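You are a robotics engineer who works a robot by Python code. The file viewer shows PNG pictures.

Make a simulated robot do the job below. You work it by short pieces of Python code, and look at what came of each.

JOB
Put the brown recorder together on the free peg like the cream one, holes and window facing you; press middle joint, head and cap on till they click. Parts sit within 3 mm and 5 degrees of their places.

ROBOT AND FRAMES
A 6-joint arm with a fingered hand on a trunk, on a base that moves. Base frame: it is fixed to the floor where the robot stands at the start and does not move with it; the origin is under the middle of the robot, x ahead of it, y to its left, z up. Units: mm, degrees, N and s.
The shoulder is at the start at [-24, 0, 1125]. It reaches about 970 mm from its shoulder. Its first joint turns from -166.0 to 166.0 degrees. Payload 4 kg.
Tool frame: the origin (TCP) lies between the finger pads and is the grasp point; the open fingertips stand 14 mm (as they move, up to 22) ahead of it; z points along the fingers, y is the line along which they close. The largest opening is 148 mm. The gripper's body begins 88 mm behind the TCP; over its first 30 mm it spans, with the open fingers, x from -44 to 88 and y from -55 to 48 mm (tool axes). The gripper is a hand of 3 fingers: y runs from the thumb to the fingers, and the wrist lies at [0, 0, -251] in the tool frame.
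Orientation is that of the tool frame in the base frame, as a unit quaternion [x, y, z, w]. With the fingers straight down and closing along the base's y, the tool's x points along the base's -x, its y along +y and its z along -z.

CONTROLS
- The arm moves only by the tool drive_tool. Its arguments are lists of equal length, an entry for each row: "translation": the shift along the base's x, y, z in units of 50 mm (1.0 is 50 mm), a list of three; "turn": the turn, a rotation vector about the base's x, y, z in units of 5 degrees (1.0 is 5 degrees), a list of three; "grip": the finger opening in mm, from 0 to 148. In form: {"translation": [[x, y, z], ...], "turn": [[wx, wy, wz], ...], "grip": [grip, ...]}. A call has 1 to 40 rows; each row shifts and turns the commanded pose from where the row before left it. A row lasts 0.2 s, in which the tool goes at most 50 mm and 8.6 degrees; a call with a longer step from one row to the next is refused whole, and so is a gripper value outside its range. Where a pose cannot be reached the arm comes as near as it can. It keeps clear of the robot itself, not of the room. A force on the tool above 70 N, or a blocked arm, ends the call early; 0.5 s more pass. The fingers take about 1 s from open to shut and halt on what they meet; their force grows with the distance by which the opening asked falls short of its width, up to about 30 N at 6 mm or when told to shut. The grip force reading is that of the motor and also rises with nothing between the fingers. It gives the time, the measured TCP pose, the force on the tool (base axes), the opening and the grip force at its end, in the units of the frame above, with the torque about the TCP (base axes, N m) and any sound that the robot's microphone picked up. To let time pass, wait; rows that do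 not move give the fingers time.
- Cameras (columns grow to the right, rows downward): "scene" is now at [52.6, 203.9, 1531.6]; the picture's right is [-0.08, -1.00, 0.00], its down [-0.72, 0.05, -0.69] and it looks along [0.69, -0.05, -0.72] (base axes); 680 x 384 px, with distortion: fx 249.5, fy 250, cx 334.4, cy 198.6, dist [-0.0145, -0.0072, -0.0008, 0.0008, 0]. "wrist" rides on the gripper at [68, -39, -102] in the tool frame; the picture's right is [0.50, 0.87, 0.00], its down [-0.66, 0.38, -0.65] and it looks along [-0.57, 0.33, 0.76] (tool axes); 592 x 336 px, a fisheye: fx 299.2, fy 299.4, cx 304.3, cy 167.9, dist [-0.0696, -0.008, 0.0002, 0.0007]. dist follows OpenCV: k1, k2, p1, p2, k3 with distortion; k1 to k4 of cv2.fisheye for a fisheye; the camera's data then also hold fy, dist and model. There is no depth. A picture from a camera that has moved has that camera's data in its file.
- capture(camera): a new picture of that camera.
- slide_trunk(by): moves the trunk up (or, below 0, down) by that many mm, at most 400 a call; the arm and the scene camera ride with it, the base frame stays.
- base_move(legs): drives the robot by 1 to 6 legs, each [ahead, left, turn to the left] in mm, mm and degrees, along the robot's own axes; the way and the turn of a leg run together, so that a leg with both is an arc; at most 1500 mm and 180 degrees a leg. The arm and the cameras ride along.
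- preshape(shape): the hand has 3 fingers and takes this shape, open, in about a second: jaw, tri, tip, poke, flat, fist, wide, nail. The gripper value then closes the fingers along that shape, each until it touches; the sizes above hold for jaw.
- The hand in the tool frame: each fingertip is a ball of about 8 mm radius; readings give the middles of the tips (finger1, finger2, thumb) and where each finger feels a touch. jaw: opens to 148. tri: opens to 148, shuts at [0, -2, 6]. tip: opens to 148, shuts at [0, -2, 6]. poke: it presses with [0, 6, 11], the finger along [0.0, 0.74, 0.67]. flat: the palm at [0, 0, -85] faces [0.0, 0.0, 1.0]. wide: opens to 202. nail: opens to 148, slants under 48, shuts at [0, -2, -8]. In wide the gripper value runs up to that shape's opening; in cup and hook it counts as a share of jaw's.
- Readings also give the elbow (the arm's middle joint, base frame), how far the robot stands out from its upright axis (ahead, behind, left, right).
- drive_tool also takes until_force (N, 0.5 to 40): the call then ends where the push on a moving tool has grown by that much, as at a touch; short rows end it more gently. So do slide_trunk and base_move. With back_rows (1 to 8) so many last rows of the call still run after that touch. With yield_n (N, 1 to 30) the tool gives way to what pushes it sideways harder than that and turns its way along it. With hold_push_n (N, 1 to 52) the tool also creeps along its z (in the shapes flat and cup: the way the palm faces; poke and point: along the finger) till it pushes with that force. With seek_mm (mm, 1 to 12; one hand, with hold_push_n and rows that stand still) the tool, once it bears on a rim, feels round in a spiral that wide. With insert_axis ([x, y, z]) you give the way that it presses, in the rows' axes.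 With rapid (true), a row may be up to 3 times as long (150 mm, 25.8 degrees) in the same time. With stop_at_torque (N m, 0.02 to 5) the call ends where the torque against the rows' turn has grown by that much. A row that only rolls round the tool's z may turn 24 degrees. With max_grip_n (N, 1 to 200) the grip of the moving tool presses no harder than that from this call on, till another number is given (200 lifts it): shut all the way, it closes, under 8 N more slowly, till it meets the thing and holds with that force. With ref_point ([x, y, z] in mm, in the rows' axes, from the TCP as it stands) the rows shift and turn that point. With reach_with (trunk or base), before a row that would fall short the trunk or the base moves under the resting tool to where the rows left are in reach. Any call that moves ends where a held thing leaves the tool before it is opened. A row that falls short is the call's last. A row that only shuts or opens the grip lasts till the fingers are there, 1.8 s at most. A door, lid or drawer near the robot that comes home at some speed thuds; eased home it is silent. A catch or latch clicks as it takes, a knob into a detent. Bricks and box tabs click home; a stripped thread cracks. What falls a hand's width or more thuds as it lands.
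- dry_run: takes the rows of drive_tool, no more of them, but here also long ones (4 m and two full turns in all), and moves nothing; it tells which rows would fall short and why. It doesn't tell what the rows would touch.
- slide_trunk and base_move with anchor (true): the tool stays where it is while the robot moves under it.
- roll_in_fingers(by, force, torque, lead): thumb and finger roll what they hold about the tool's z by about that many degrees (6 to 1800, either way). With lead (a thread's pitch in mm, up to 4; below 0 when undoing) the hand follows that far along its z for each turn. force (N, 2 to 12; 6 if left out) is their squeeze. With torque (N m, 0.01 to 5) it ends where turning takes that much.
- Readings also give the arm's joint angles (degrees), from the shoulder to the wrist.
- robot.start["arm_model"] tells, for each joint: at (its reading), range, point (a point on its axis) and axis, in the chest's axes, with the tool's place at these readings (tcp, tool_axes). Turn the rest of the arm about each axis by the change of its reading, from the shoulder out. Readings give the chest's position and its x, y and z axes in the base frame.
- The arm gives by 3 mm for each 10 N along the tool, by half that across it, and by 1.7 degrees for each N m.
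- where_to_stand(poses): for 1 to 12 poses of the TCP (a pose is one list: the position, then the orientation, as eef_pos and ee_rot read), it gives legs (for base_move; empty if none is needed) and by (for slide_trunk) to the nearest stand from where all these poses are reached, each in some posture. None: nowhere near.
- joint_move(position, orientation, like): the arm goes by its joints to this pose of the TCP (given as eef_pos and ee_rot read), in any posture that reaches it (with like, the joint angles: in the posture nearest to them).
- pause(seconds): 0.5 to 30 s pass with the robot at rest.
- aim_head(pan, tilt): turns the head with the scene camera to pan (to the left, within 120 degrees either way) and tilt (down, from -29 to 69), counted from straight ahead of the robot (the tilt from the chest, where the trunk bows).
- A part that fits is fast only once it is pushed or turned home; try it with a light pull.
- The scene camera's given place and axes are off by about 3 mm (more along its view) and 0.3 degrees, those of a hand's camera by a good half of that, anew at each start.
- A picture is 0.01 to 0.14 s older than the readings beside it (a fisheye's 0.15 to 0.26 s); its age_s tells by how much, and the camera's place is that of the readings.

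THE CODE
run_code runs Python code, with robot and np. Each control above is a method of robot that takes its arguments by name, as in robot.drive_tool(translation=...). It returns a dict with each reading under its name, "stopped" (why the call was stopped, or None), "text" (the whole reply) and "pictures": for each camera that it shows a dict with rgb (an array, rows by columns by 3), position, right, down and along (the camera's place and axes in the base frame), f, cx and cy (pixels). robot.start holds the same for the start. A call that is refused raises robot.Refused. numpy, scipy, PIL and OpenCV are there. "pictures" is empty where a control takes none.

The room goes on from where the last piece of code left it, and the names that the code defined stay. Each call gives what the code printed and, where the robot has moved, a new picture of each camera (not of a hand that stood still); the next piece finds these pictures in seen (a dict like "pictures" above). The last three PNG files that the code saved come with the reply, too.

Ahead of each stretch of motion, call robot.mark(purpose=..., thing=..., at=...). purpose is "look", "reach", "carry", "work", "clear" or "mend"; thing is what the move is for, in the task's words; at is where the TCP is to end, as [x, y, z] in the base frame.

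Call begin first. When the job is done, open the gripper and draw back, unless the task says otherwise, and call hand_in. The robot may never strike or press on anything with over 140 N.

Request:
begin()

```text
The code runs in /workdir/runs/start0.
time: 0.0
eef_pos: [442.4, 138.4, 1093.1]
ee_rot: [-0.001, 1.0, 0.0, -0.001]
wrist_force: [0.2, 0.4, 0.4]
torque: [0.06, 0.01, 0.0]
gripper_width: 148.0
gripper_force: 0.0
shape: jaw
fingertips: [[70.8, 41.3, 6.1], [-72.0, 41.1, 5.9], [0.3, -82.1, 5.2]]
joint angles: [-17.8, 12.5, 0.0, 97.0, -2.6, 63.3, -71.2]
elbow: [134.5, 36.4, 1465.9]
trunk travel left (down, up): [-275.0, 42.0]
robot x, y, heading: [-0.2, 2.8, 0.0]
stands out: [526.0, 278.0, 341.0, 260.0]
chest position: [-53.6, -0.7, 1129.4]
chest axes: [[0.9912, 0.0, -0.1322], [0.0, 1.0, 0.0], [0.1322, 0.0, 0.9912]]
head pan, tilt: [-4.3, 46.0]
at 0 s; pictures: scene, wrist
```

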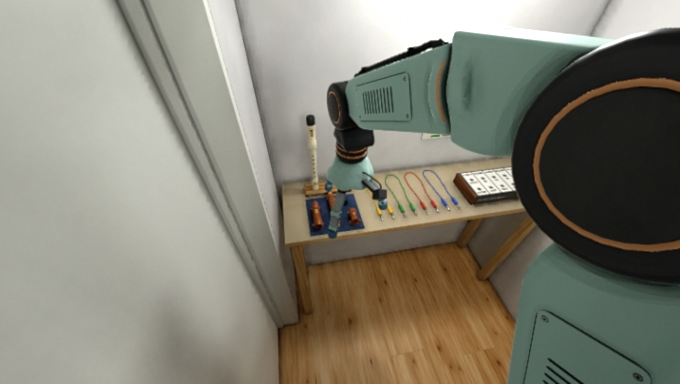

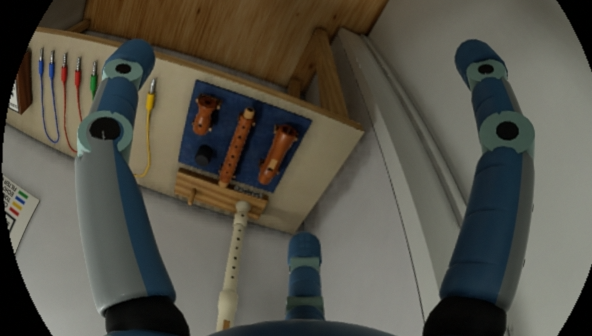

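```python
import cv2, json
from PIL import Image
s=robot.start
print(s.keys())
for k,v in s.items():
    if k not in('pictures','text'): print(k,v)
for c,p in s['pictures'].items():
    print(c,{k:v for k,v in p.items() if k!='rgb'}, p['rgb'].shape)
def crop(p,box,sc,name):
    im=p['rgb'] if isinstance(p,dict) else p
    x0,y0,x1,y1=box
    o=cv2.resize(im[y0:y1,x0:x1],None,fx=sc,fy=sc,interpolation=cv2.INTER_CUBIC)
    Image.fromarray(o).save(name)
crop(s['pictures']['scene'],(270,100,430,260),6,'a.png')
crop(s['pictures']['wrist'],(150,60,370,336),4,'b.png')
```

```text
dict_keys(['stopped', 'text', 'time', 'eef_pos', 'ee_rot', 'wrist_force', 'torque', 'gripper_width', 'gripper_force', 'shape', 'fingertips', 'joint angles', 'elbow', 'trunk travel left (down, up)', 'robot x, y, heading', 'stands out', 'chest position', 'chest axes', 'head pan, tilt', 'pictures', 'arm_model'])
stopped None
time 0.0
eef_pos [442.4, 138.4, 1093.1]
ee_rot [-0.001, 1.0, 0.0, -0.001]
wrist_force [0.2, 0.4, 0.4]
torque [0.06, 0.01, 0.0]
gripper_width 148.0
gripper_force 0.0
shape jaw
fingertips [[70.8, 41.3, 6.1], [-72.0, 41.1, 5.9], [0.3, -82.1, 5.2]]
joint angles [-17.8, 12.5, 0.0, 97.0, -2.6, 63.3, -71.2]
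elbow [134.5, 36.4, 1465.9]
trunk travel left (down, up) [-275.0, 42.0]
robot x, y, heading [-0.2, 2.8, 0.0]
stands out [526.0, 278.0, 341.0, 260.0]
chest position [-53.6, -0.7, 1129.4]
chest axes [[0.9912, 0.0, -0.1322], [0.0, 1.0, 0.0], [0.1322, 0.0, 0.9912]]
head pan, tilt [-4.3, 46.0]
arm_model {'at': [-17.8, 12.46, 0.0, 97.05, -2.6, 63.27, -71.17], 'range': [[-164.0, 164.0], [-84.0, 118.0], [0.0, 0.0], [2.0, 147.0], [-164.0, 164.0], [-115.0, 115.0], [-172.0, 172.0]], 'point': [[30.0, 0.0, -167.5], [30.0, 0.0, 0.0], [53.1, 7.4, 109.7], [142.2, 36.0, 357.4], [253.6, 71.8, 356.3], [464.5, 139.5, 277.8], [473.8, 139.5, 208.4]], 'axis': [[0.0, 0.0, -1.0], [-0.3058, 0.9521, 0.0], [0.0, 0.0, 0.0], [-0.3058, 0.9521, 0.0], [0.8975, 0.2882, -0.3339], [-0.3199, 0.9465, -0.0427], [0.1325, 0.0, -0.9912]], 'slides': [False, False, False, False, False, False, False], 'tcp': [497.7, 139.5, 29.4], 'tool_axes': [[-0.9912, 0.0001, -0.1325], [0.0001, 1.0, 0.0], [0.1325, 0.0, -0.9912]]}
scene {'position': array([  52.6,  203.9, 1531.6]), 'right': array([-0.0755, -0.9971,  0.    ]), 'down': array([-0.7176,  0.0544, -0.6944]), 'along': array([ 0.6924, -0.0525, -0.7196]), 'f': 249.5, 'cx': 334.4, 'cy': 198.6, 'fy': 250.0, 'dist': array([-0.0145, -0.0072, -0.0008,  0.0008,  0.    ]), 'model': 'radial', 'age_s': 0.049} (384, 680, 3)
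wrist {'position': array([ 375.7,  101. , 1195.2]), 'right': array([-4.998e-01,  8.662e-01,  4.000e-04]), 'down': array([0.6551, 0.3777, 0.6542]), 'along': array([ 0.5665,  0.3273, -0.7563]), 'f': 299.2, 'cx': 304.3, 'cy': 167.9, 'fy': 299.4, 'dist': array([-0.0696, -0.008 ,  0.0002,  0.0007]), 'model': 'fisheye', 'age_s': 0.177} (336, 592, 3)
at 0 s; pictures: a.png, b.png
```

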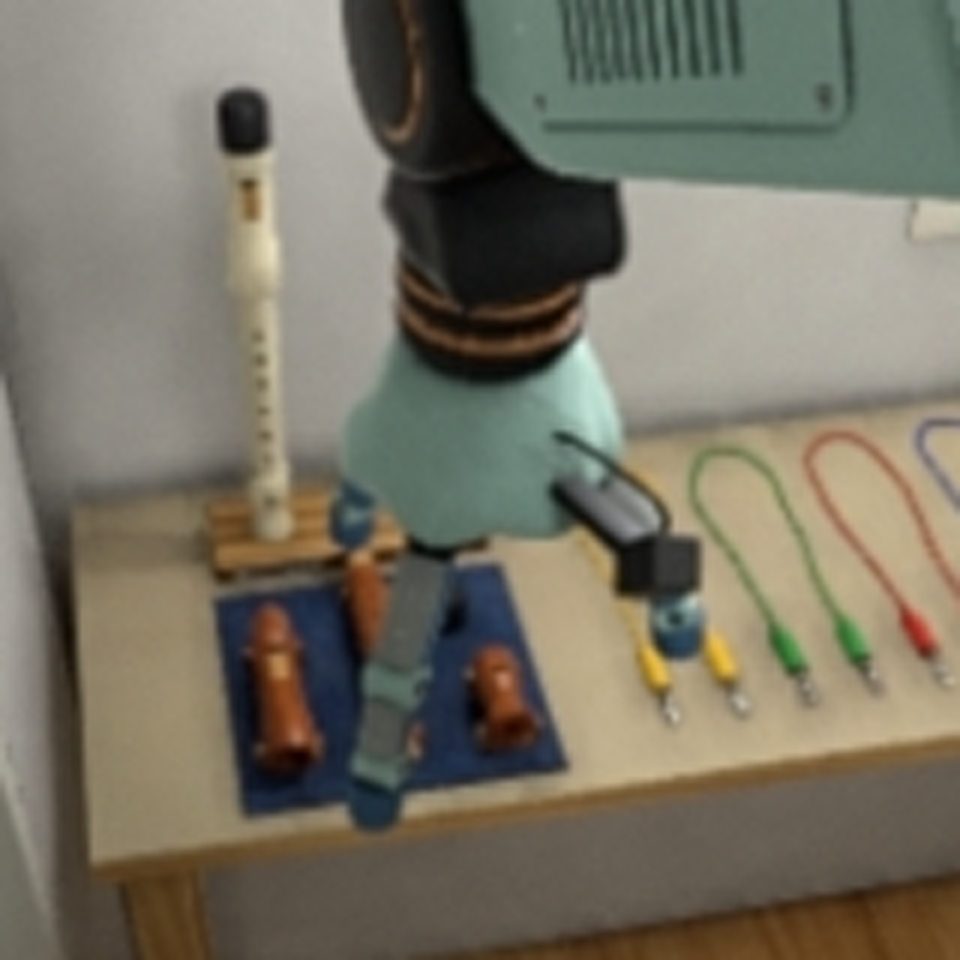

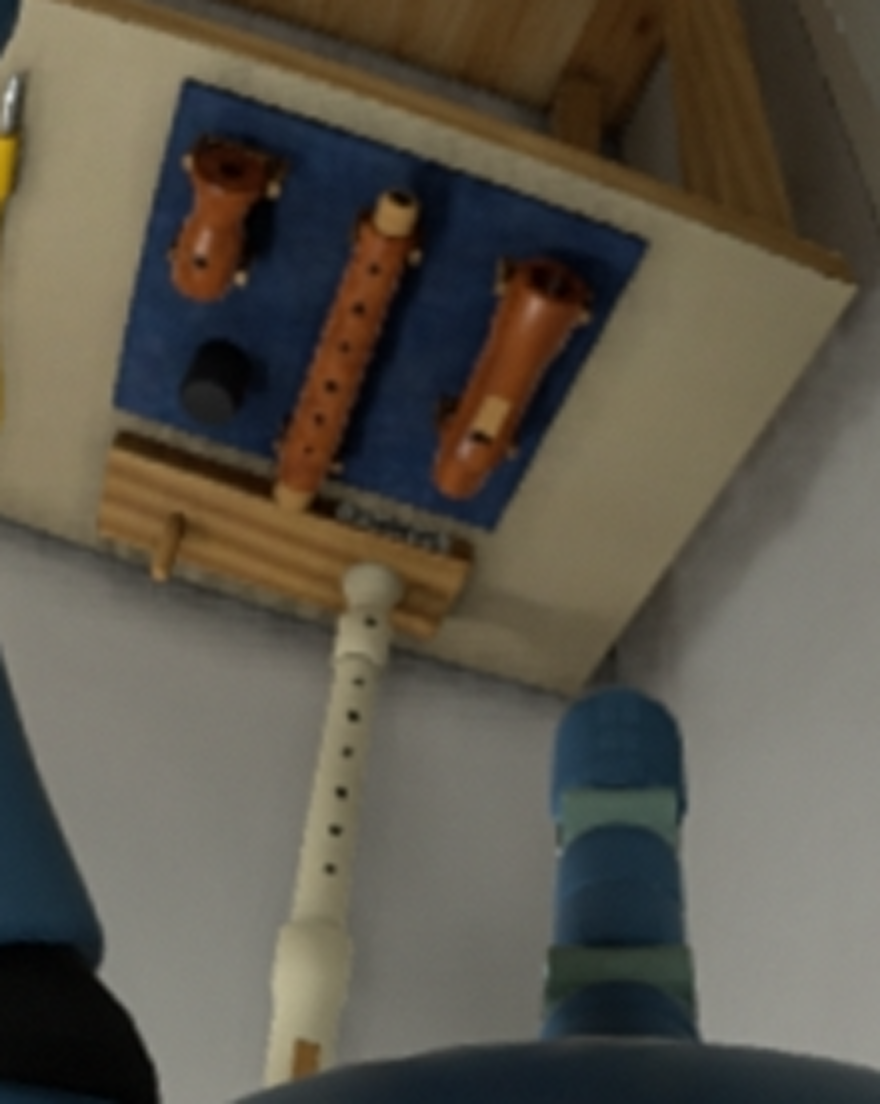

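```python
from scipy.spatial.transform import Rotation as Rot
from scipy.optimize import least_squares
np.set_printoptions(precision=2,suppress=True)
def Rc(p): return np.array([p['right'],p['down'],p['along']])
def Kc(p): return np.array([[p['f'],0,p['cx']],[0,p.get('fy',p['f']),p['cy']],[0,0,1.]])
def ray(p,uv):
    uv=np.array(uv,float).reshape(-1,1,2)
    if p['model']=='fisheye': n=cv2.fisheye.undistortPoints(uv,Kc(p),np.array(p['dist'],float))
    else: n=cv2.undistortPoints(uv,Kc(p),np.array(p['dist'],float))
    n=n.reshape(-1,2); d=np.c_[n,np.ones(len(n))]@Rc(p)
    d/=np.linalg.norm(d,axis=1)[:,None]
    return d[0] if len(d)==1 else d
def proj(p,X):
    X=np.array(X,float).reshape(-1,3); c=(X-p['position'])@Rc(p).T
    if p['model']=='fisheye':
        r=np.hypot(c[:,0],c[:,1]); th=np.arctan2(r,c[:,2]); k=p['dist']
        td=th*(1+k[0]*th**2+k[1]*th**4+k[2]*th**6+k[3]*th**8)
        u=np.c_[p['f']*td*c[:,0]/np.maximum(r,1e-9)+p['cx'],p['fy']*td*c[:,1]/np.maximum(r,1e-9)+p['cy']]
    else:
        u=cv2.projectPoints(c,np.zeros(3),np.zeros(3),Kc(p),np.array(p['dist'],float))[0].reshape(-1,2)
    return u[0] if len(u)==1 else u
def tri(obs):
    A=np.zeros((3,3));b=np.zeros(3)
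    for p,uv in obs:
        d=ray(p,uv);M=np.eye(3)-np.outer(d,d);A+=M;b+=M@p['position']
    X=np.linalg.solve(A,b)
    return X,[np.round(proj(p,X)-uv,1) for p,uv in obs]
def onz(p,uv,z):
    d=ray(p,uv);return p['position']+d*(z-p['position'][2])/d[2]
def onx(p,uv,x):
    d=ray(p,uv);return p['position']+d*(x-p['position'][0])/d[0]
S0=s['pictures']['scene'];W0=s['pictures']['wrist']
def sa(x,y): return (270+(x+.5)/6-.5,100+(y+.5)/6-.5)
def wb(x,y): return (150+(x+.5)/4-.5,60+(y+.5)/4-.5)
pts={'mat FL':((245,812),(650,240)),'mat FR':((568,768),(187,78)),'mat BL':((215,600),(495,532)),'mat BR':((498,565),(113,405)),
'table FL':((92,868),(855,288)),'table BL':((72,505),(580,697)),'stand FL top':((214,568),(470,560)),'stand BL top':((206,505),(433,636)),
'head win':((278,655),(483,437)),'cream win':((250,215),(307,1045)),'cream hole top':((258,335),(330,868))}
for k,(a,b) in pts.items(): print(k,*tri([(S0,sa(*a)),(W0,wb(*b))]))
```

```text
mat FL [604.01 249.02 763.76] [array([0.8, 1.2]), array([0.4, 3.1])]
mat FR [607.9   46.44 789.19] [array([1.1, 0.3]), array([1.9, 1.7])]
mat BL [807.48 272.74 747.83] [array([0.1, 0.5]), array([-0.3,  0.9])]
mat BR [933.38  45.28 642.61] [array([0. , 0.2]), array([-0.2,  0.4])]
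table FL [584.14 346.87 746.49] [array([0.3, 0.6]), array([0. , 1.3])]
table BL [916.52 383.69 747.62] [array([-0. ,  0.6]), array([-0.5,  0.9])]
stand FL top [847.54 274.54 737.89] [array([0. , 0.9]), array([-0.7,  1.6])]
stand BL top [914.92 281.22 741.98] [array([-0.1,  0.6]), array([-0.6,  0.9])]
head win [719.66 227.18 783.23] [array([0.1, 0.4]), array([-0.2,  0.9])]
cream win [ 858.31  227.61 1034.51] [array([ 0.1, -0.1]), array([ 0.3, -0.2])]
cream hole top [865.15 228.83 939.76] [array([ 0., -0.]), array([ 0.1, -0.1])]
at 0 s; pictures: none, as the robot has not moved
```

```python
def topview(p,z,xr,yr,sc,name=None,grid=50):
    xs=np.arange(xr[1],xr[0],-1/sc);ys=np.arange(yr[1],yr[0],-1/sc)
    Y,X=np.meshgrid(ys,xs)
    P=np.c_[X.ravel(),Y.ravel(),np.full(X.size,z)]
    u=proj(p,P).astype(np.float32)
    o=cv2.remap(p['rgb'],u[:,0].reshape(X.shape),u[:,1].reshape(X.shape),cv2.INTER_CUBIC)
    o=o.copy()
    if grid:
        for x in range(int(np.ceil(xr[0]/grid))*grid,int(xr[1]),grid):
            r=int((xr[1]-x)*sc);cv2.line(o,(0,r),(12,r),(255,255,0),1);cv2.putText(o,str(x),(14,r+4),0,0.4,(255,255,0),1)
            for y in range(int(np.ceil(yr[0]/grid))*grid,int(yr[1]),grid):
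                cv2.drawMarker(o,(int((yr[1]-y)*sc),r),(0,255,0),cv2.MARKER_CROSS,5,1)
        for y in range(int(np.ceil(yr[0]/grid))*grid,int(yr[1]),grid):
            c=int((yr[1]-y)*sc);cv2.line(o,(c,0),(c,12),(255,255,0),1);cv2.putText(o,str(y),(c-10,24),0,0.4,(255,255,0),1)
    if name: Image.fromarray(o).save(name)
    return o
a=topview(S0,750,(520,980),(-60,420),2,'a.png');b=topview(W0,750,(520,980),(-60,420),2,'b.png')
crop(S0,(0,0,680,384),2,'c.png')
```

```text
at 0 s; pictures: a.png, b.png, c.png
```

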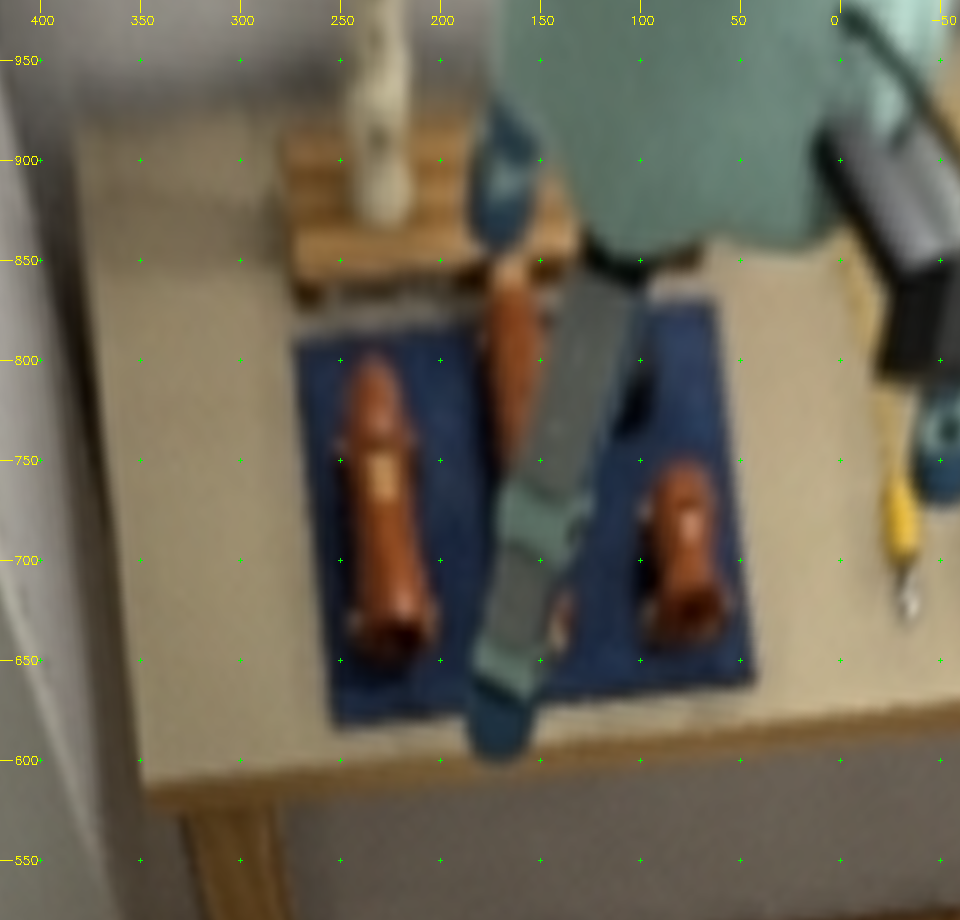

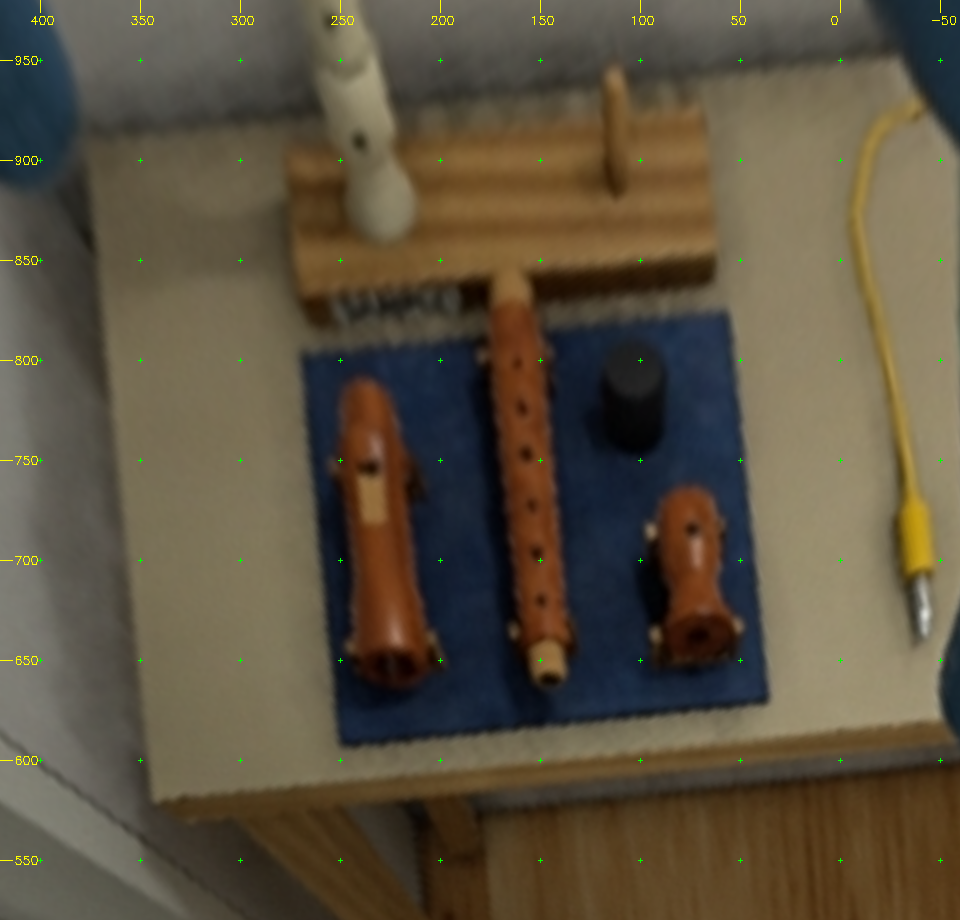

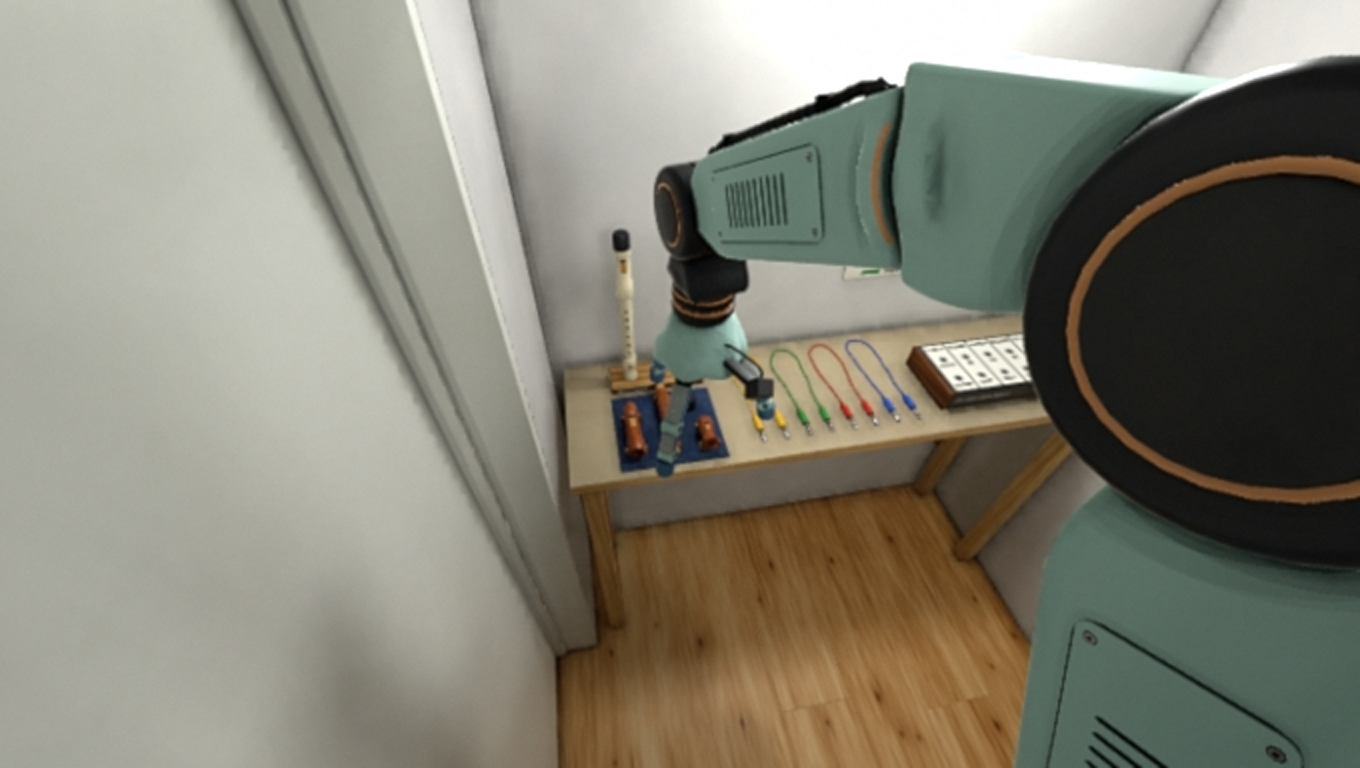

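```python
for k,uv in {'frame1':(557,657),'frame2':(596,646),'wall near':(559,760),'leg FL':(615,628),'back floor L':(620,531),'back floor R':(910,486),'leg FR':(965,558),'rwall':(1028,640)}.items():
    print(k,onz(S0,(uv[0]/2-.25,uv[1]/2-.25),0))
yaw=np.radians(5.3)
def frame(yaw):
    return np.array([np.cos(yaw),np.sin(yaw),0]),np.array([-np.sin(yaw),np.cos(yaw),0]),np.array([0,0,1.])
ed,el,ez=frame(yaw)
def ori(pitch,yaw=yaw,roll=0):
    # pitch: angle of tool z below the horizontal (90 = straight down), camera on the far / upper side
    d,l,u=frame(yaw);p=np.radians(pitch)
    z=d*np.cos(p)-u*np.sin(p);x=d*np.sin(p)+u*np.cos(p);y=np.cross(z,x)
    return Rot.from_matrix(np.c_[x,y,z])*Rot.from_euler('z',roll,degrees=True)
poses=[([685,75,782],ori(105)),([853,110,815],ori(15)),([720,153,782],ori(90)),([853,110,900],ori(0)),([690,225,782],ori(90)),([853,110,1030],ori(0)),([768,103,782],ori(90,roll=90)),([864,111,1140],ori(90,roll=90))]
r=robot.where_to_stand(poses=[list(map(float,p))+list(map(float,o.as_quat())) for p,o in poses]);print(r)
crop(S0,(250,250,340,384),6,'a.png')
```

```text
frame1 [526.23 489.86   0.  ]
frame2 [548.17 379.35   0.  ]
wall near [279.81 466.91   0.  ]
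leg FL [594.74 324.34   0.  ]
back floor L [912.52 306.76   0.  ]
back floor R [1012.93 -750.95    0.  ]
leg FR [ 726.09 -818.05    0.  ]
rwall [ 461.97 -882.15    0.  ]
{'stopped': None, 'text': 'legs: [[375.0, 0.0, 0.0]]\nby: 0.0', 'legs': [[375.0, 0.0, 0.0]], 'by': 0.0, 'pictures': {}}
at 0 s; pictures: scene, wrist, a.png
```

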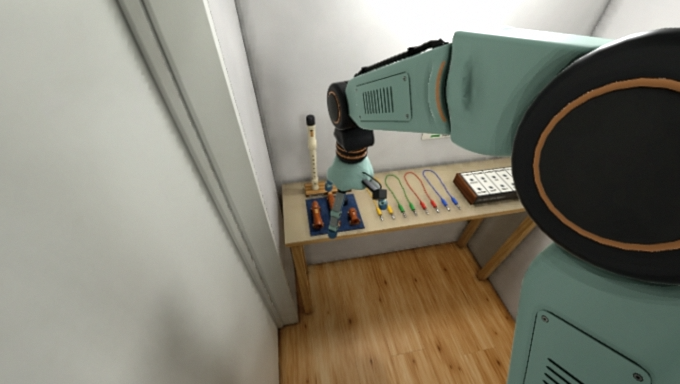

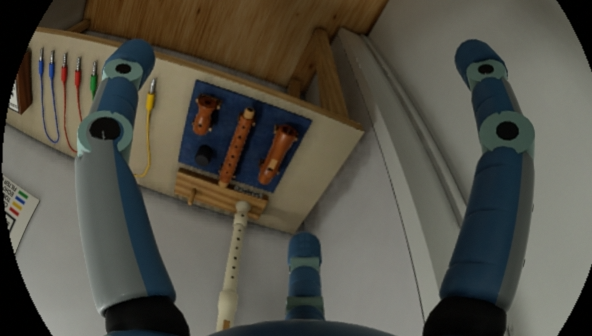

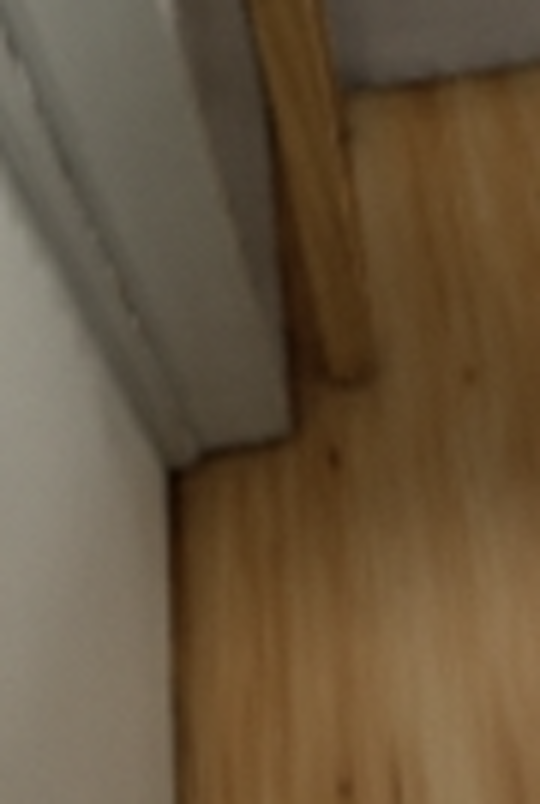

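```python
AM=s['arm_model'];Q0=np.array(AM['at']);PT=np.array(AM['point']);AX=np.array(AM['axis']);RNG=np.array(AM['range'])
IDX=[0,1,3,4,5,6]
def fk(q,chest,full=False):
    R=np.eye(3);t=np.zeros(3);pts=[]
    for i in IDX:
        pts.append(R@PT[i]+t)
        Ri=Rot.from_rotvec(AX[i]/np.linalg.norm(AX[i])*np.radians(q[i]-Q0[i])).as_matrix()
        t=t+R@(PT[i]-Ri@PT[i]);R=R@Ri
    cp,cA=chest;C=np.array(cA).T
    p=C@(R@np.array(AM['tcp'])+t)+cp;O=C@R@np.array(AM['tool_axes']).T
    if full: return p,Rot.from_matrix(O),[C@x+cp for x in pts]
    return p,Rot.from_matrix(O)
def ik(p,o,chest,q0):
    def f(x):
        q=np.zeros(7);q[IDX]=x;pp,oo=fk(q,chest)
        return np.r_[pp-p,200*(oo*o.inv()).as_rotvec()]
    x0=np.clip(np.array(q0,float)[IDX],RNG[IDX,0]+.01,RNG[IDX,1]-.01)
    r=least_squares(f,x0,bounds=(RNG[IDX,0],RNG[IDX,1]))
    q=np.zeros(7);q[IDX]=r.x;return q,np.linalg.norm(r.fun)
def chest_of(r): return (np.array(r['chest position']),np.array(r['chest axes']))
ch0=chest_of(s)
print(fk(Q0,ch0))
for D,L in((260,0),(300,0),(300,30),(340,0)):
    ch=(ch0[0]+[D,L,0],ch0[1]);print(D,L)
    for p,o in poses:
        pit=-o.as_matrix()[2,2]
        q,e=ik(np.array(p,float),o,ch,[-10,40,0,90,0,50 if pit>.7 else -50,100]);print('  ',p,q,round(e,1))
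```

```text
(array([ 443.61,  138.8 , 1092.75]), Rotation.from_matrix(array([[-1.,  0.,  0.],
                            [ 0.,  1., -0.],
                            [-0., -0., -1.]])))
260 0
   [685, 75, 782] [-8.89 46.82  0.   98.12 -0.33 42.53 93.94] 0.0
   [853, 110, 815] [-12.31  61.19   0.   113.78   7.25 -77.56  88.65] 0.0
   [720, 153, 782] [-17.35  44.97   0.   101.24  -5.05  26.64 106.42] 0.0
   [853, 110, 900] [-12.53  57.96   0.   117.37   7.13 -92.92  88.7 ] 0.0
   [690, 225, 782] [-26.03  45.34   0.   101.42  -7.44  26.62 117.19] 0.0
   [853, 110, 1030] [-13.08  37.03   0.   127.12   7.75 -81.84  87.16] 0.0
   [768, 103, 782] [ -7.93  47.27   0.    95.07   9.37  29.24 172.  ] 22.1
   [864, 111, 1140] [ -7.57  35.54   0.    50.73   3.99  85.17 172.  ] 40.6
300 0
   [685, 75, 782] [ -9.61  43.74   0.   106.77  -0.21  36.97  94.58] 0.0
   [853, 110, 815] [-13.59  61.15   0.   120.24   8.41 -83.93  89.49] 0.0
   [720, 153, 782] [-18.77  42.12   0.   109.38  -6.68  21.45 109.54] 0.0
   [853, 110, 900] [-13.88  57.97   0.   123.79   8.57 -99.29  89.55] 0.0
   [690, 225, 782] [-28.11  42.74   0.   109.03  -9.65  21.81 121.58] 0.0
   [853, 110, 1030] [-14.56  35.69   0.   134.04   9.14 -87.41  87.65] 0.0
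   [768, 103, 782] [ -8.74  43.95   0.   103.96  10.43  23.65 172.  ] 20.5
   [864, 111, 1140] [ -7.6   27.23   0.    65.47   5.16  78.79 172.  ] 40.6
300 30
   [685, 75, 782] [ -6.11  43.37   0.   107.65  -0.98  36.43  91.73] 0.0
   [853, 110, 815] [ -9.07  61.08   0.   121.25   3.89 -84.88  89.45] 0.0
   [720, 153, 782] [-15.3   41.36   0.   111.22  -5.8   20.2  105.31] 0.0
   [853, 110, 900] [  -9.23   57.9     0.    124.82    3.91 -100.26   89.48] 0.0
   [690, 225, 782] [-24.86  41.59   0.   111.83  -9.38  19.93 118.19] 0.0
   [853, 110, 1030] [ -9.69  35.37   0.   135.17   4.31 -88.12  88.57] 0.0
   [768, 103, 782] [ -6.1   43.63   0.   104.44   8.04  23.84 172.  ] 15.4
   [864, 111, 1140] [ -5.37  26.76   0.    66.02   4.11  79.07 172.  ] 31.8
340 0
   [685, 75, 782] [-10.45  41.14   0.   114.81  -0.03  31.52  95.27] 0.0
   [853, 110, 815] [-15.18  61.84   0.   126.17   9.93 -90.45  90.68] 0.0
   [720, 153, 782] [-20.43  39.72   0.   116.95  -9.4   16.42 113.99] 0.0
   [853, 110, 900] [ -15.55   58.72    0.    129.72   10.52 -105.85   90.84] 0.0
   [690, 225, 782] [-30.52  40.59   0.   116.05 -13.09  17.24 127.53] 0.0
   [853, 110, 1030] [-16.41  34.97   0.   140.64  10.98 -93.24  88.44] 0.0
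   [768, 103, 782] [ -9.76  41.14   0.   112.17  11.66  18.23 172.  ] 18.6
   [864, 111, 1140] [ -7.76  20.31   0.    77.04   6.05  74.19 172.  ] 40.9
at 0 s; pictures: none, as the robot has not moved
```

```python
robot.mark(purpose="reach",thing="foot joint of the brown recorder",at=[722,138,1093])
r=robot.base_move(legs=[[280,0,0]]);print(r['text'])
```

```text
time: 2.5
eef_pos: [724.7, 137.0, 1092.7]
ee_rot: [0.001, 1.0, 0.0, 0.0]
wrist_force: [0.4, 0.1, 0.3]
torque: [-0.03, -0.03, 0.02]
gripper_width: 148.0
gripper_force: 0.0
shape: jaw
fingertips: [[70.8, 41.3, 6.1], [-72.0, 41.1, 5.9], [0.3, -82.1, 5.2]]
joint angles: [-17.8, 12.5, 0.0, 97.0, -2.6, 63.3, -71.2]
elbow: [415.2, 35.7, 1465.3]
trunk travel left (down, up): [-275.0, 42.0]
robot x, y, heading: [279.3, -0.7, -0.3]
stands out: [525.0, 278.0, 341.0, 260.0]
chest position: [225.6, 0.4, 1129.8]
chest axes: [[0.9913, -0.0031, -0.1319], [0.0032, 1.0, 0.0], [0.1319, -0.0004, 0.9913]]
head pan, tilt: [-4.3, 46.0]
at 2 s; pictures: scene, wrist
```

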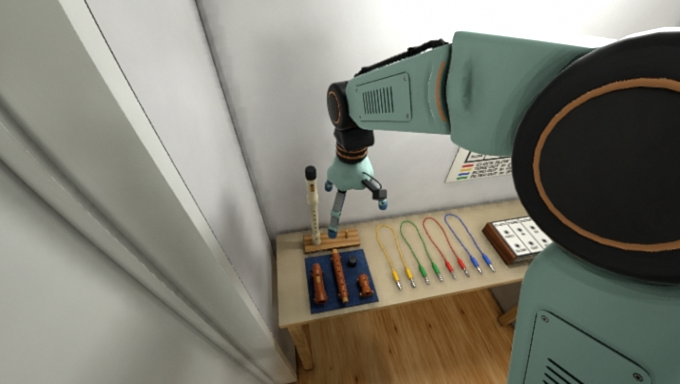

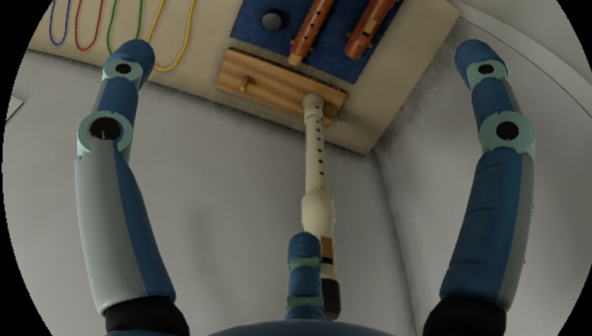

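```python
def cap(c,n=1):
    ps=[robot.capture(camera=c)['pictures'][c] for i in range(n)]
    p=dict(ps[-1]);p['rgb']=np.clip(np.mean([q['rgb'].astype(float) for q in ps],0)+.5,0,255).astype(np.uint8);return p
last=r
S1=cap('scene',4);W1=cap('wrist',4)
def zoom(p,box,sc,name,step=10,gain=1.0,marks=None):
    im=p['rgb'];x0,y0,x1,y1=box
    o=cv2.resize(im[y0:y1,x0:x1],None,fx=sc,fy=sc,interpolation=cv2.INTER_CUBIC)
    if gain!=1: o=(255*(o/255.)**(1/gain)).astype(np.uint8)
    o=o.copy()
    for x in range((x0//step+1)*step,x1,step):
        c=int((x-x0+.5)*sc);cv2.line(o,(c,0),(c,8),(255,255,0),1);cv2.putText(o,str(x),(c-12,20),0,0.38,(255,255,0),1)
    for y in range((y0//step+1)*step,y1,step):
        c=int((y-y0+.5)*sc);cv2.line(o,(0,c),(8,c),(255,255,0),1);cv2.putText(o,str(y),(10,c+4),0,0.38,(255,255,0),1)
    if marks is not None:
        for u in np.array(marks).reshape(-1,2):
            cv2.circle(o,(int(round((u[0]-x0+.5)*sc-.5)),int(round((u[1]-y0+.5)*sc-.5))),1,(0,255,0),-1)
    if name: Image.fromarray(o).save(name)
    return o
zoom(S1,(290,160,400,320),7,'a.png');zoom(W1,(205,0,405,170),6,'b.png',gain=1.3);zoom(W0,(165,70,325,250),6,'c.png',gain=1.3)
print(W1['position'],S1['position'])
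```

```text
[ 656.9  101.1 1194.8] [ 333.1  203.3 1531.6]
at 2 s; pictures: a.png, b.png, c.png
```

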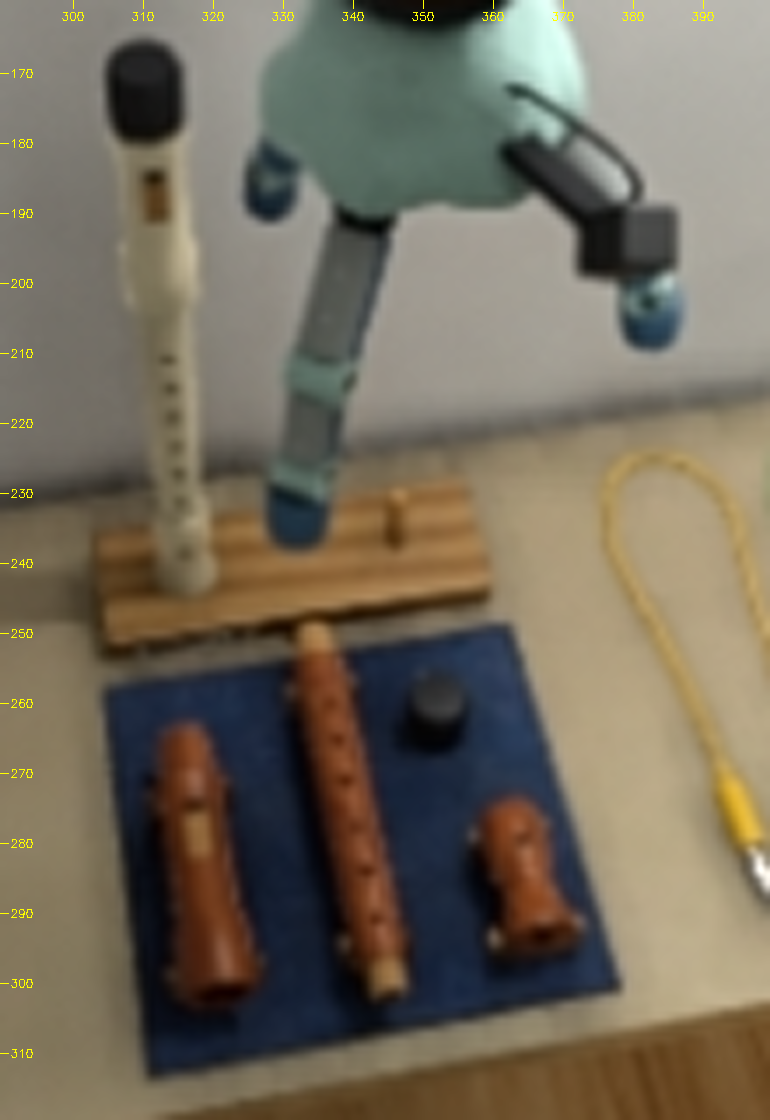

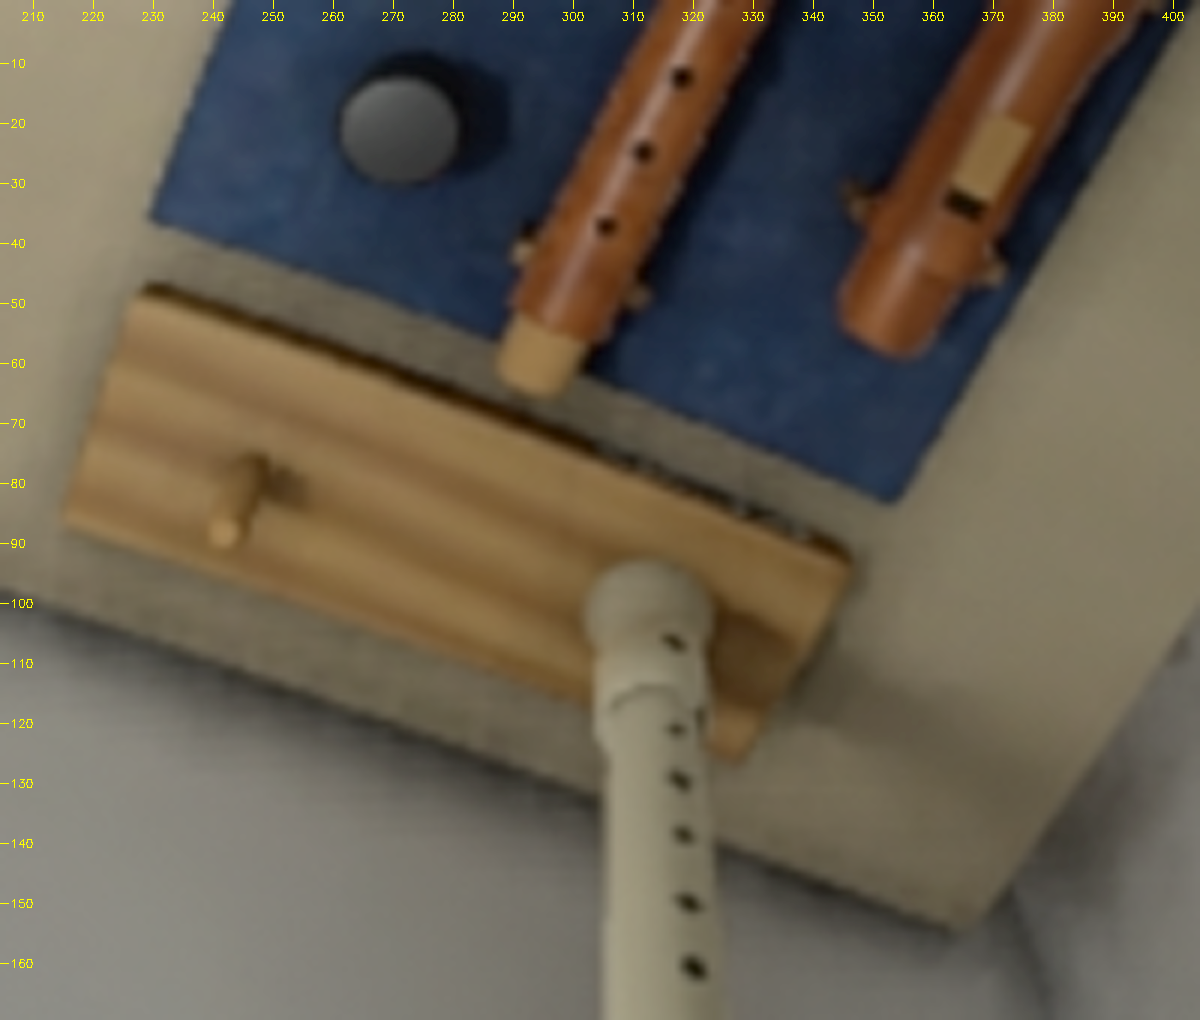

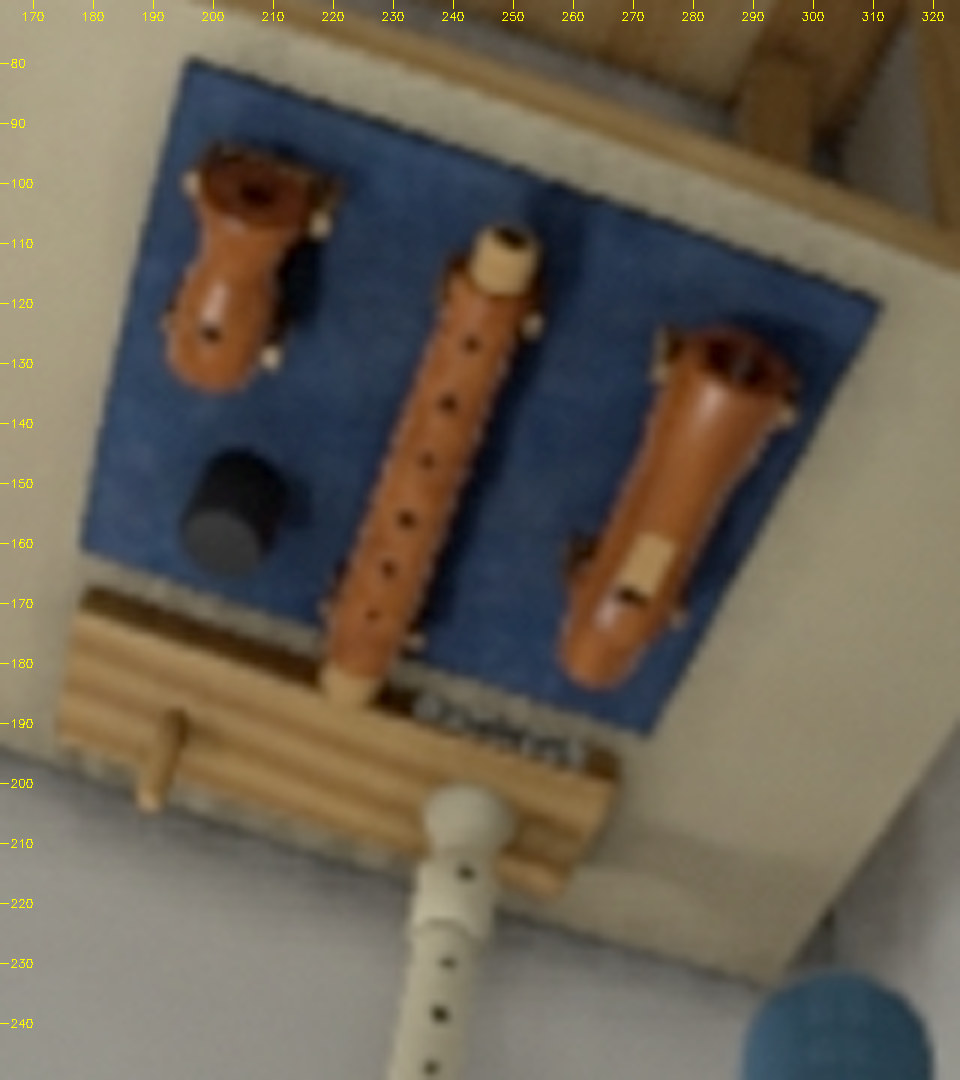

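```python
def zz(box,sc): return lambda x,y:(box[0]+(x+.5)/sc-.5,box[1]+(y+.5)/sc-.5)
a1=zz((290,160),7);b1=zz((205,0),6);c0=zz((165,70),6)
F={'mat BR':[(W0,c0(80,548)),(W1,b1(149,217))],'mat BL':[(W0,c0(648,740)),(W1,b1(897,506))],
'stand FR top':[(W0,c0(78,612)),(W1,b1(135,295))],'stand BR top':[(W0,c0(55,738)),(W1,b1(60,523))],'stand FL top':[(W0,c0(615,785)),(W1,b1(852,562))],'stand BL top':[(W0,c0(560,900)),(W1,b1(738,766))],
'table BL':[(W0,c0(775,990)),(W1,b1(967,937))],
'peg top':[(W0,c0(149,801)),(W1,b1(224,532))],'peg base':[(W0,c0(177,718)),(W1,b1(255,468))],
'cap top':[(W0,c0(224,542)),(W1,b1(400,131))],
'm h1':[(W0,c0(373,614)),(W1,b1(606,226))],'m h2':[(W0,c0(389,570)),(W1,b1(643,152))],'m h3':[(W0,c0(407,519)),(W1,b1(682,77))],
'window':[(W0,c0(630,596)),(W1,b1(964,205))],
'c foot hole':[(W0,c0(466,873)),(W1,b1(674,641))],'c h6':[(W0,c0(448,962)),(W1,b1(676,729))],'c h5':[(W0,c0(440,1014)),(W1,b1(680,780))],'c h4':[(W0,c0(431,1067)),(W1,b1(683,834))],
'foot hole':[(W0,c0(211,333)),(S1,a1(524,838))],'m h6':[(W0,c0(471,343)),(S1,a1(375,917))],'m h5':[(W0,c0(449,403)),(S1,a1(366,870))],
'mat FR':[(W0,c0(190,58)),(S1,a1(622,990))],'mat FL':[(W0,c0(885,303)),(S1,a1(147,1078))],
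'cream cap top':[(S0,sa(243,103)),(S1,a1(145,68))],'cream win':[(W0,wb(307,1045)),(S1,a1(157,205))]}
P={}
for k,o in F.items():
    X,e=tri(o);P[k]=X;print(k,X,e)
for a,b in (('mat BL','mat BR'),('stand FL top','stand FR top'),('stand BL top','stand BR top')):
    d=P[a]-P[b];print(np.degrees(np.arctan2(-d[0],d[1])),np.linalg.norm(d))
print('foot hole z785',onz(W0,c0(211,333),785),'bell centre',onz(W0,c0(255,194),773),'top end',onz(W0,c0(208,390),785))
for k,uv in {'pin NR':(192,183),'pin NL':(320,223),'pin FL':(270,356),'pin FR':(168,322)}.items(): print(k,onz(W0,c0(*uv),772))
```

```text
mat BR [809.64  58.49 764.03] [array([0.3, 0.1]), array([-0.4, -0.2])]
mat BL [786.2  264.02 769.09] [array([0.4, 0.3]), array([-0.5, -0.3])]
stand FR top [825.9   65.53 776.4 ] [array([0.2, 0.1]), array([-0.3, -0.1])]
stand BR top [895.19  71.79 775.08] [array([0.5, 0.2]), array([-0.7, -0.3])]
stand FL top [803.31 260.05 778.08] [array([0.3, 0.2]), array([-0.3, -0.2])]
stand BL top [873.45 269.36 776.41] [array([0.2, 0.1]), array([-0.3, -0.2])]
table BL [897.28 372.22 762.92] [array([-0.1, -0.2]), array([0.2, 0.2])]
peg top [855.63 112.32 816.68] [array([0.4, 0.2]), array([-0.6, -0.3])]
peg base [855.79 112.63 777.07] [array([0.6, 0.3]), array([-0.8, -0.4])]
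cap top [754.68 104.49 791.81] [array([0.4, 0.2]), array([-0.5, -0.2])]
m h1 [751.19 155.83 799.38] [array([0.5, 0.2]), array([-0.6, -0.3])]
m h2 [731.13 153.81 800.37] [array([0.4, 0.2]), array([-0.5, -0.3])]
m h3 [711.22 151.93 799.19] [array([0.5, 0.2]), array([-0.6, -0.3])]
window [703.07 220.88 801.84] [array([0.6, 0.4]), array([-0.7, -0.5])]
c foot hole [830.08 220.5  816.21] [array([0.3, 0.2]), array([-0.4, -0.3])]
c h6 [832.52 220.68 852.67] [array([0.5, 0.3]), array([-0.7, -0.5])]
c h5 [832.36 220.82 873.63] [array([0.5, 0.3]), array([-0.6, -0.5])]
c h4 [832.02 220.54 894.44] [array([0.4, 0.3]), array([-0.6, -0.4])]
foot hole [694.76  76.81 775.8 ] [array([ 0.7, -0.1]), array([ 0.3, -0.2])]
m h6 [667.24 148.49 766.65] [array([ 0.7, -0.2]), array([ 0.3, -0.3])]
m h5 [688.34 150.6  769.16] [array([ 0.6, -0.1]), array([ 0.2, -0.2])]
mat FR [640.71  35.32 727.91] [array([ 1., -0.]), array([ 0.5, -0.3])]
mat FL [614.78 254.98 735.64] [array([-0.2,  0.1]), array([-0.1,  0.1])]
cream cap top [ 847.26  226.6  1113.43] [array([ 0.1, -0. ]), array([-0.1,  0. ])]
cream win [ 853.96  226.34 1036.22] [array([ 0.2, -0.1]), array([ 0.1, -0.1])]
6.505869067049974 206.92078527486575
6.624845738137622 195.8349234280682
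6.282215980097324 198.76197874027432
foot hole z785 [688.45  76.24 785.  ] bell centre [647.34  72.16 773.  ] top end [707.95  81.64 785.  ]
pin NR [652.99  53.74 772.  ]
pin NL [648.11  92.67 772.  ]
pin FL [697.44  94.78 772.  ]
pin FR [700.98  61.84 772.  ]
at 2 s; pictures: none, as the robot has not moved
```

```python
from scipy.spatial.transform import Slerp
from scipy.interpolate import CubicSpline, PchipInterpolator
yaw=np.radians(6.4);ed,el,ez=frame(yaw)
def ori(pitch,yw=None,roll=0):
    d,l,u=frame(yaw if yw is None else np.radians(yw));p=np.radians(pitch)
    z=d*np.cos(p)-u*np.sin(p);x=d*np.sin(p)+u*np.cos(p);y=np.cross(z,x)
    return Rot.from_matrix(np.c_[x,y,z])*Rot.from_euler('z',roll,degrees=True)
def pose(r=None):
    r=r or last;return np.array(r['eef_pos'],float),Rot.from_quat(r['ee_rot'])
def rows_from(Ps,Os,Gs):
    T=[((Ps[i+1]-Ps[i])/50).tolist() for i in range(len(Ps)-1)]
    W=[(np.degrees((Os[i+1]*Os[i].inv()).as_rotvec())/5).tolist() for i in range(len(Ps)-1)]
    return dict(translation=T,turn=W,grip=[float(g) for g in Gs[1:]])
def ease(n,a=.25):
    t=(np.arange(n)+.5)/n;v=np.minimum(1,np.minimum(t,1-t)/a+.08);return np.r_[0,np.cumsum(v)/v.sum()]
def plan(wps,g0,vmax=35,wmax=7.5,start=None,n=None,a=.25):
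    p0,o0=start or pose();Ps=[p0]+[np.array(w[0],float) for w in wps];Os=[o0]+[w[1] for w in wps];Gs=[g0]+[w[2] for w in wps]
    d=[max(np.linalg.norm(Ps[i+1]-Ps[i])/vmax,np.degrees((Os[i+1]*Os[i].inv()).magnitude())/wmax,1e-3) for i in range(len(wps))]
    u=np.r_[0,np.cumsum(d)];n=n or max(2,int(np.ceil(u[-1]/(1-a*.85))))
    t=np.clip(ease(n,a)*u[-1],0,u[-1])
    PP=PchipInterpolator(u,np.array(Ps))(t) if len(wps)>1 else np.array([np.interp(t,u,np.array(Ps)[:,k]) for k in range(3)]).T
    OO=Slerp(u,Rot.concatenate(Os))(t);GG=np.interp(t,u,Gs)
    return PP,[OO[i] for i in range(len(t))],GG
def joints_along(PP,OO,q=None,pr=True):
    q=np.array(last['joint angles']) if q is None else q;ch=chest_of(last);out=[]
    for p,o in zip(PP,OO):
        q,e=ik(p,o,ch,q);out.append(np.r_[q[IDX],e])
    out=np.array(out)
    if pr: print('max joint step',np.abs(np.diff(out[:,:6],axis=0)).max(0),'end',out[-1],'maxerr',out[:,6].max())
    return out
LOG=[]
def drive(rows,**k):
    global last
    last=robot.drive_tool(**rows,**k);LOG.append({a:b for a,b in last.items() if a!='pictures'})
    print({a:last.get(a) for a in('stopped','eef_pos','ee_rot','wrist_force','torque','gripper_width','gripper_force','fingertips','joint angles')})
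    known=('time','eef_pos','ee_rot','wrist_force','torque','gripper_','shape','fingertips','joint angles','elbow','trunk travel','robot x','stands out','chest','head pan')
    print([l for l in last['text'].split('\n') if not l.startswith(known)])
    return last
PP,OO,GG=plan([([678,75,885],ori(100),70)],148,wmax=8.2,a=.15)
rows=rows_from(PP,OO,GG);print(len(GG)-1,np.linalg.norm(rows['turn'],axis=1).max()*5)
J=joints_along(PP,OO);print(robot.dry_run(**rows)['text'])
if J[-1,5]>60 and J[:,6].max()<1:
    robot.mark(purpose="reach",thing="foot joint of the brown recorder",at=[678,75,885])
    drive(rows)
```

```text
25 7.930083412042606
max joint step [0.68 0.92 1.13 0.85 1.28 8.37] end [ -9.97  29.35 110.67  -1.06  42.51  94.26   0.  ] maxerr 1.418615512098309e-11
every row is in reach
fingertips at the last pose, as now bent (base frame): [[751.0, 43.0, 867.0], [612.0, 28.0, 891.0], [668.0, 158.0, 879.0]]
{'stopped': None, 'eef_pos': [677.1, 75.4, 884.4], 'ee_rot': [0.995, 0.054, -0.087, 0.005], 'wrist_force': [0.1, 0.6, -0.7], 'torque': [0.01, 0.02, -0.01], 'gripper_width': 70.8, 'gripper_force': 0.1, 'fingertips': [[37.1, 21.3, 4.9], [-36.7, 20.4, 6.0], [0.3, -43.5, 6.0]], 'joint angles': [-10.1, 29.4, 0.0, 110.7, -1.0, 42.6, 94.7]}
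["joints allow a turn about the tool's z of: [70.0, -260.0]"]
at 8 s; pictures: scene, wrist
```

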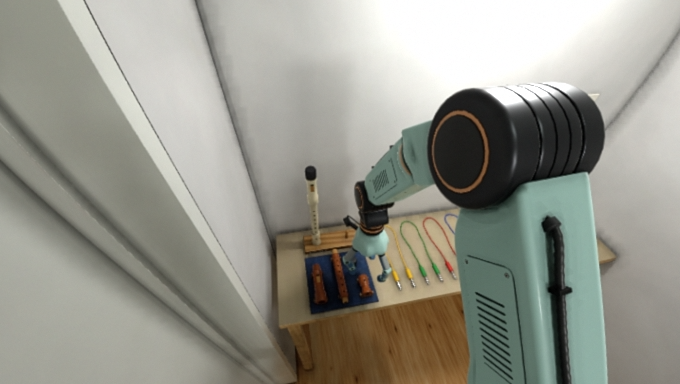

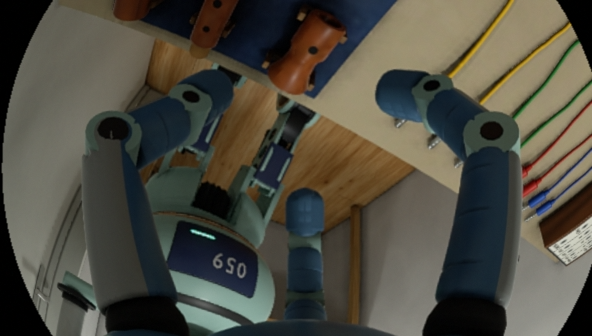

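```python
W2=cap('wrist',4);S2=cap('scene',4);R2=last
zoom(W2,(250,0,370,110),9,'a.png',gain=1.4)
zoom(S2,(295,190,405,320),8,'b.png',gain=1.2)
def totool(p,r):
    t,o=pose(r);M=o.as_matrix();q=dict(p);q['position']=M.T@(p['position']-t)
    for k in('right','down','along'): q[k]=M.T@p[k]
    return q
T2=totool(W2,R2);T0=totool(W0,s)
print(T2['position'],T2['right'],T2['down'],T2['along'])
def onplane(p,uv,n,c):
    d=ray(p,uv);n=np.array(n,float);return p['position']+d*(c-n@p['position'])/(n@d)
for nm,T,uvs in(('open',T0,[(507,130),(486,69),(497,320)]),('70',T2,[(491,131),(431,86),(478,320)])):
    for uv in uvs:
        X=onplane(T,uv,[.5,-.866,0],10);print(nm,uv,'r',round(X@[.866,.5,0],1),'z',round(X[2],1))
zoom(W2,(0,0,592,336),2,'c.png',step=50,marks=proj(T2,np.array(R2['fingertips'])))
```

```text
[  70.07  -39.49 -102.44] [ 0.5   0.87 -0.  ] [-0.65  0.38 -0.66] [-0.57  0.33  0.75]
open (507, 130) r 68.8 z -48.2
open (486, 69) r 79.9 z -17.5
open (497, 320) r 46.6 z -91.8
70 (491, 131) r 67.7 z -43.0
70 (431, 86) r 60.3 z -9.1
70 (478, 320) r 45.0 z -90.0
at 8 s; pictures: a.png, b.png, c.png
```

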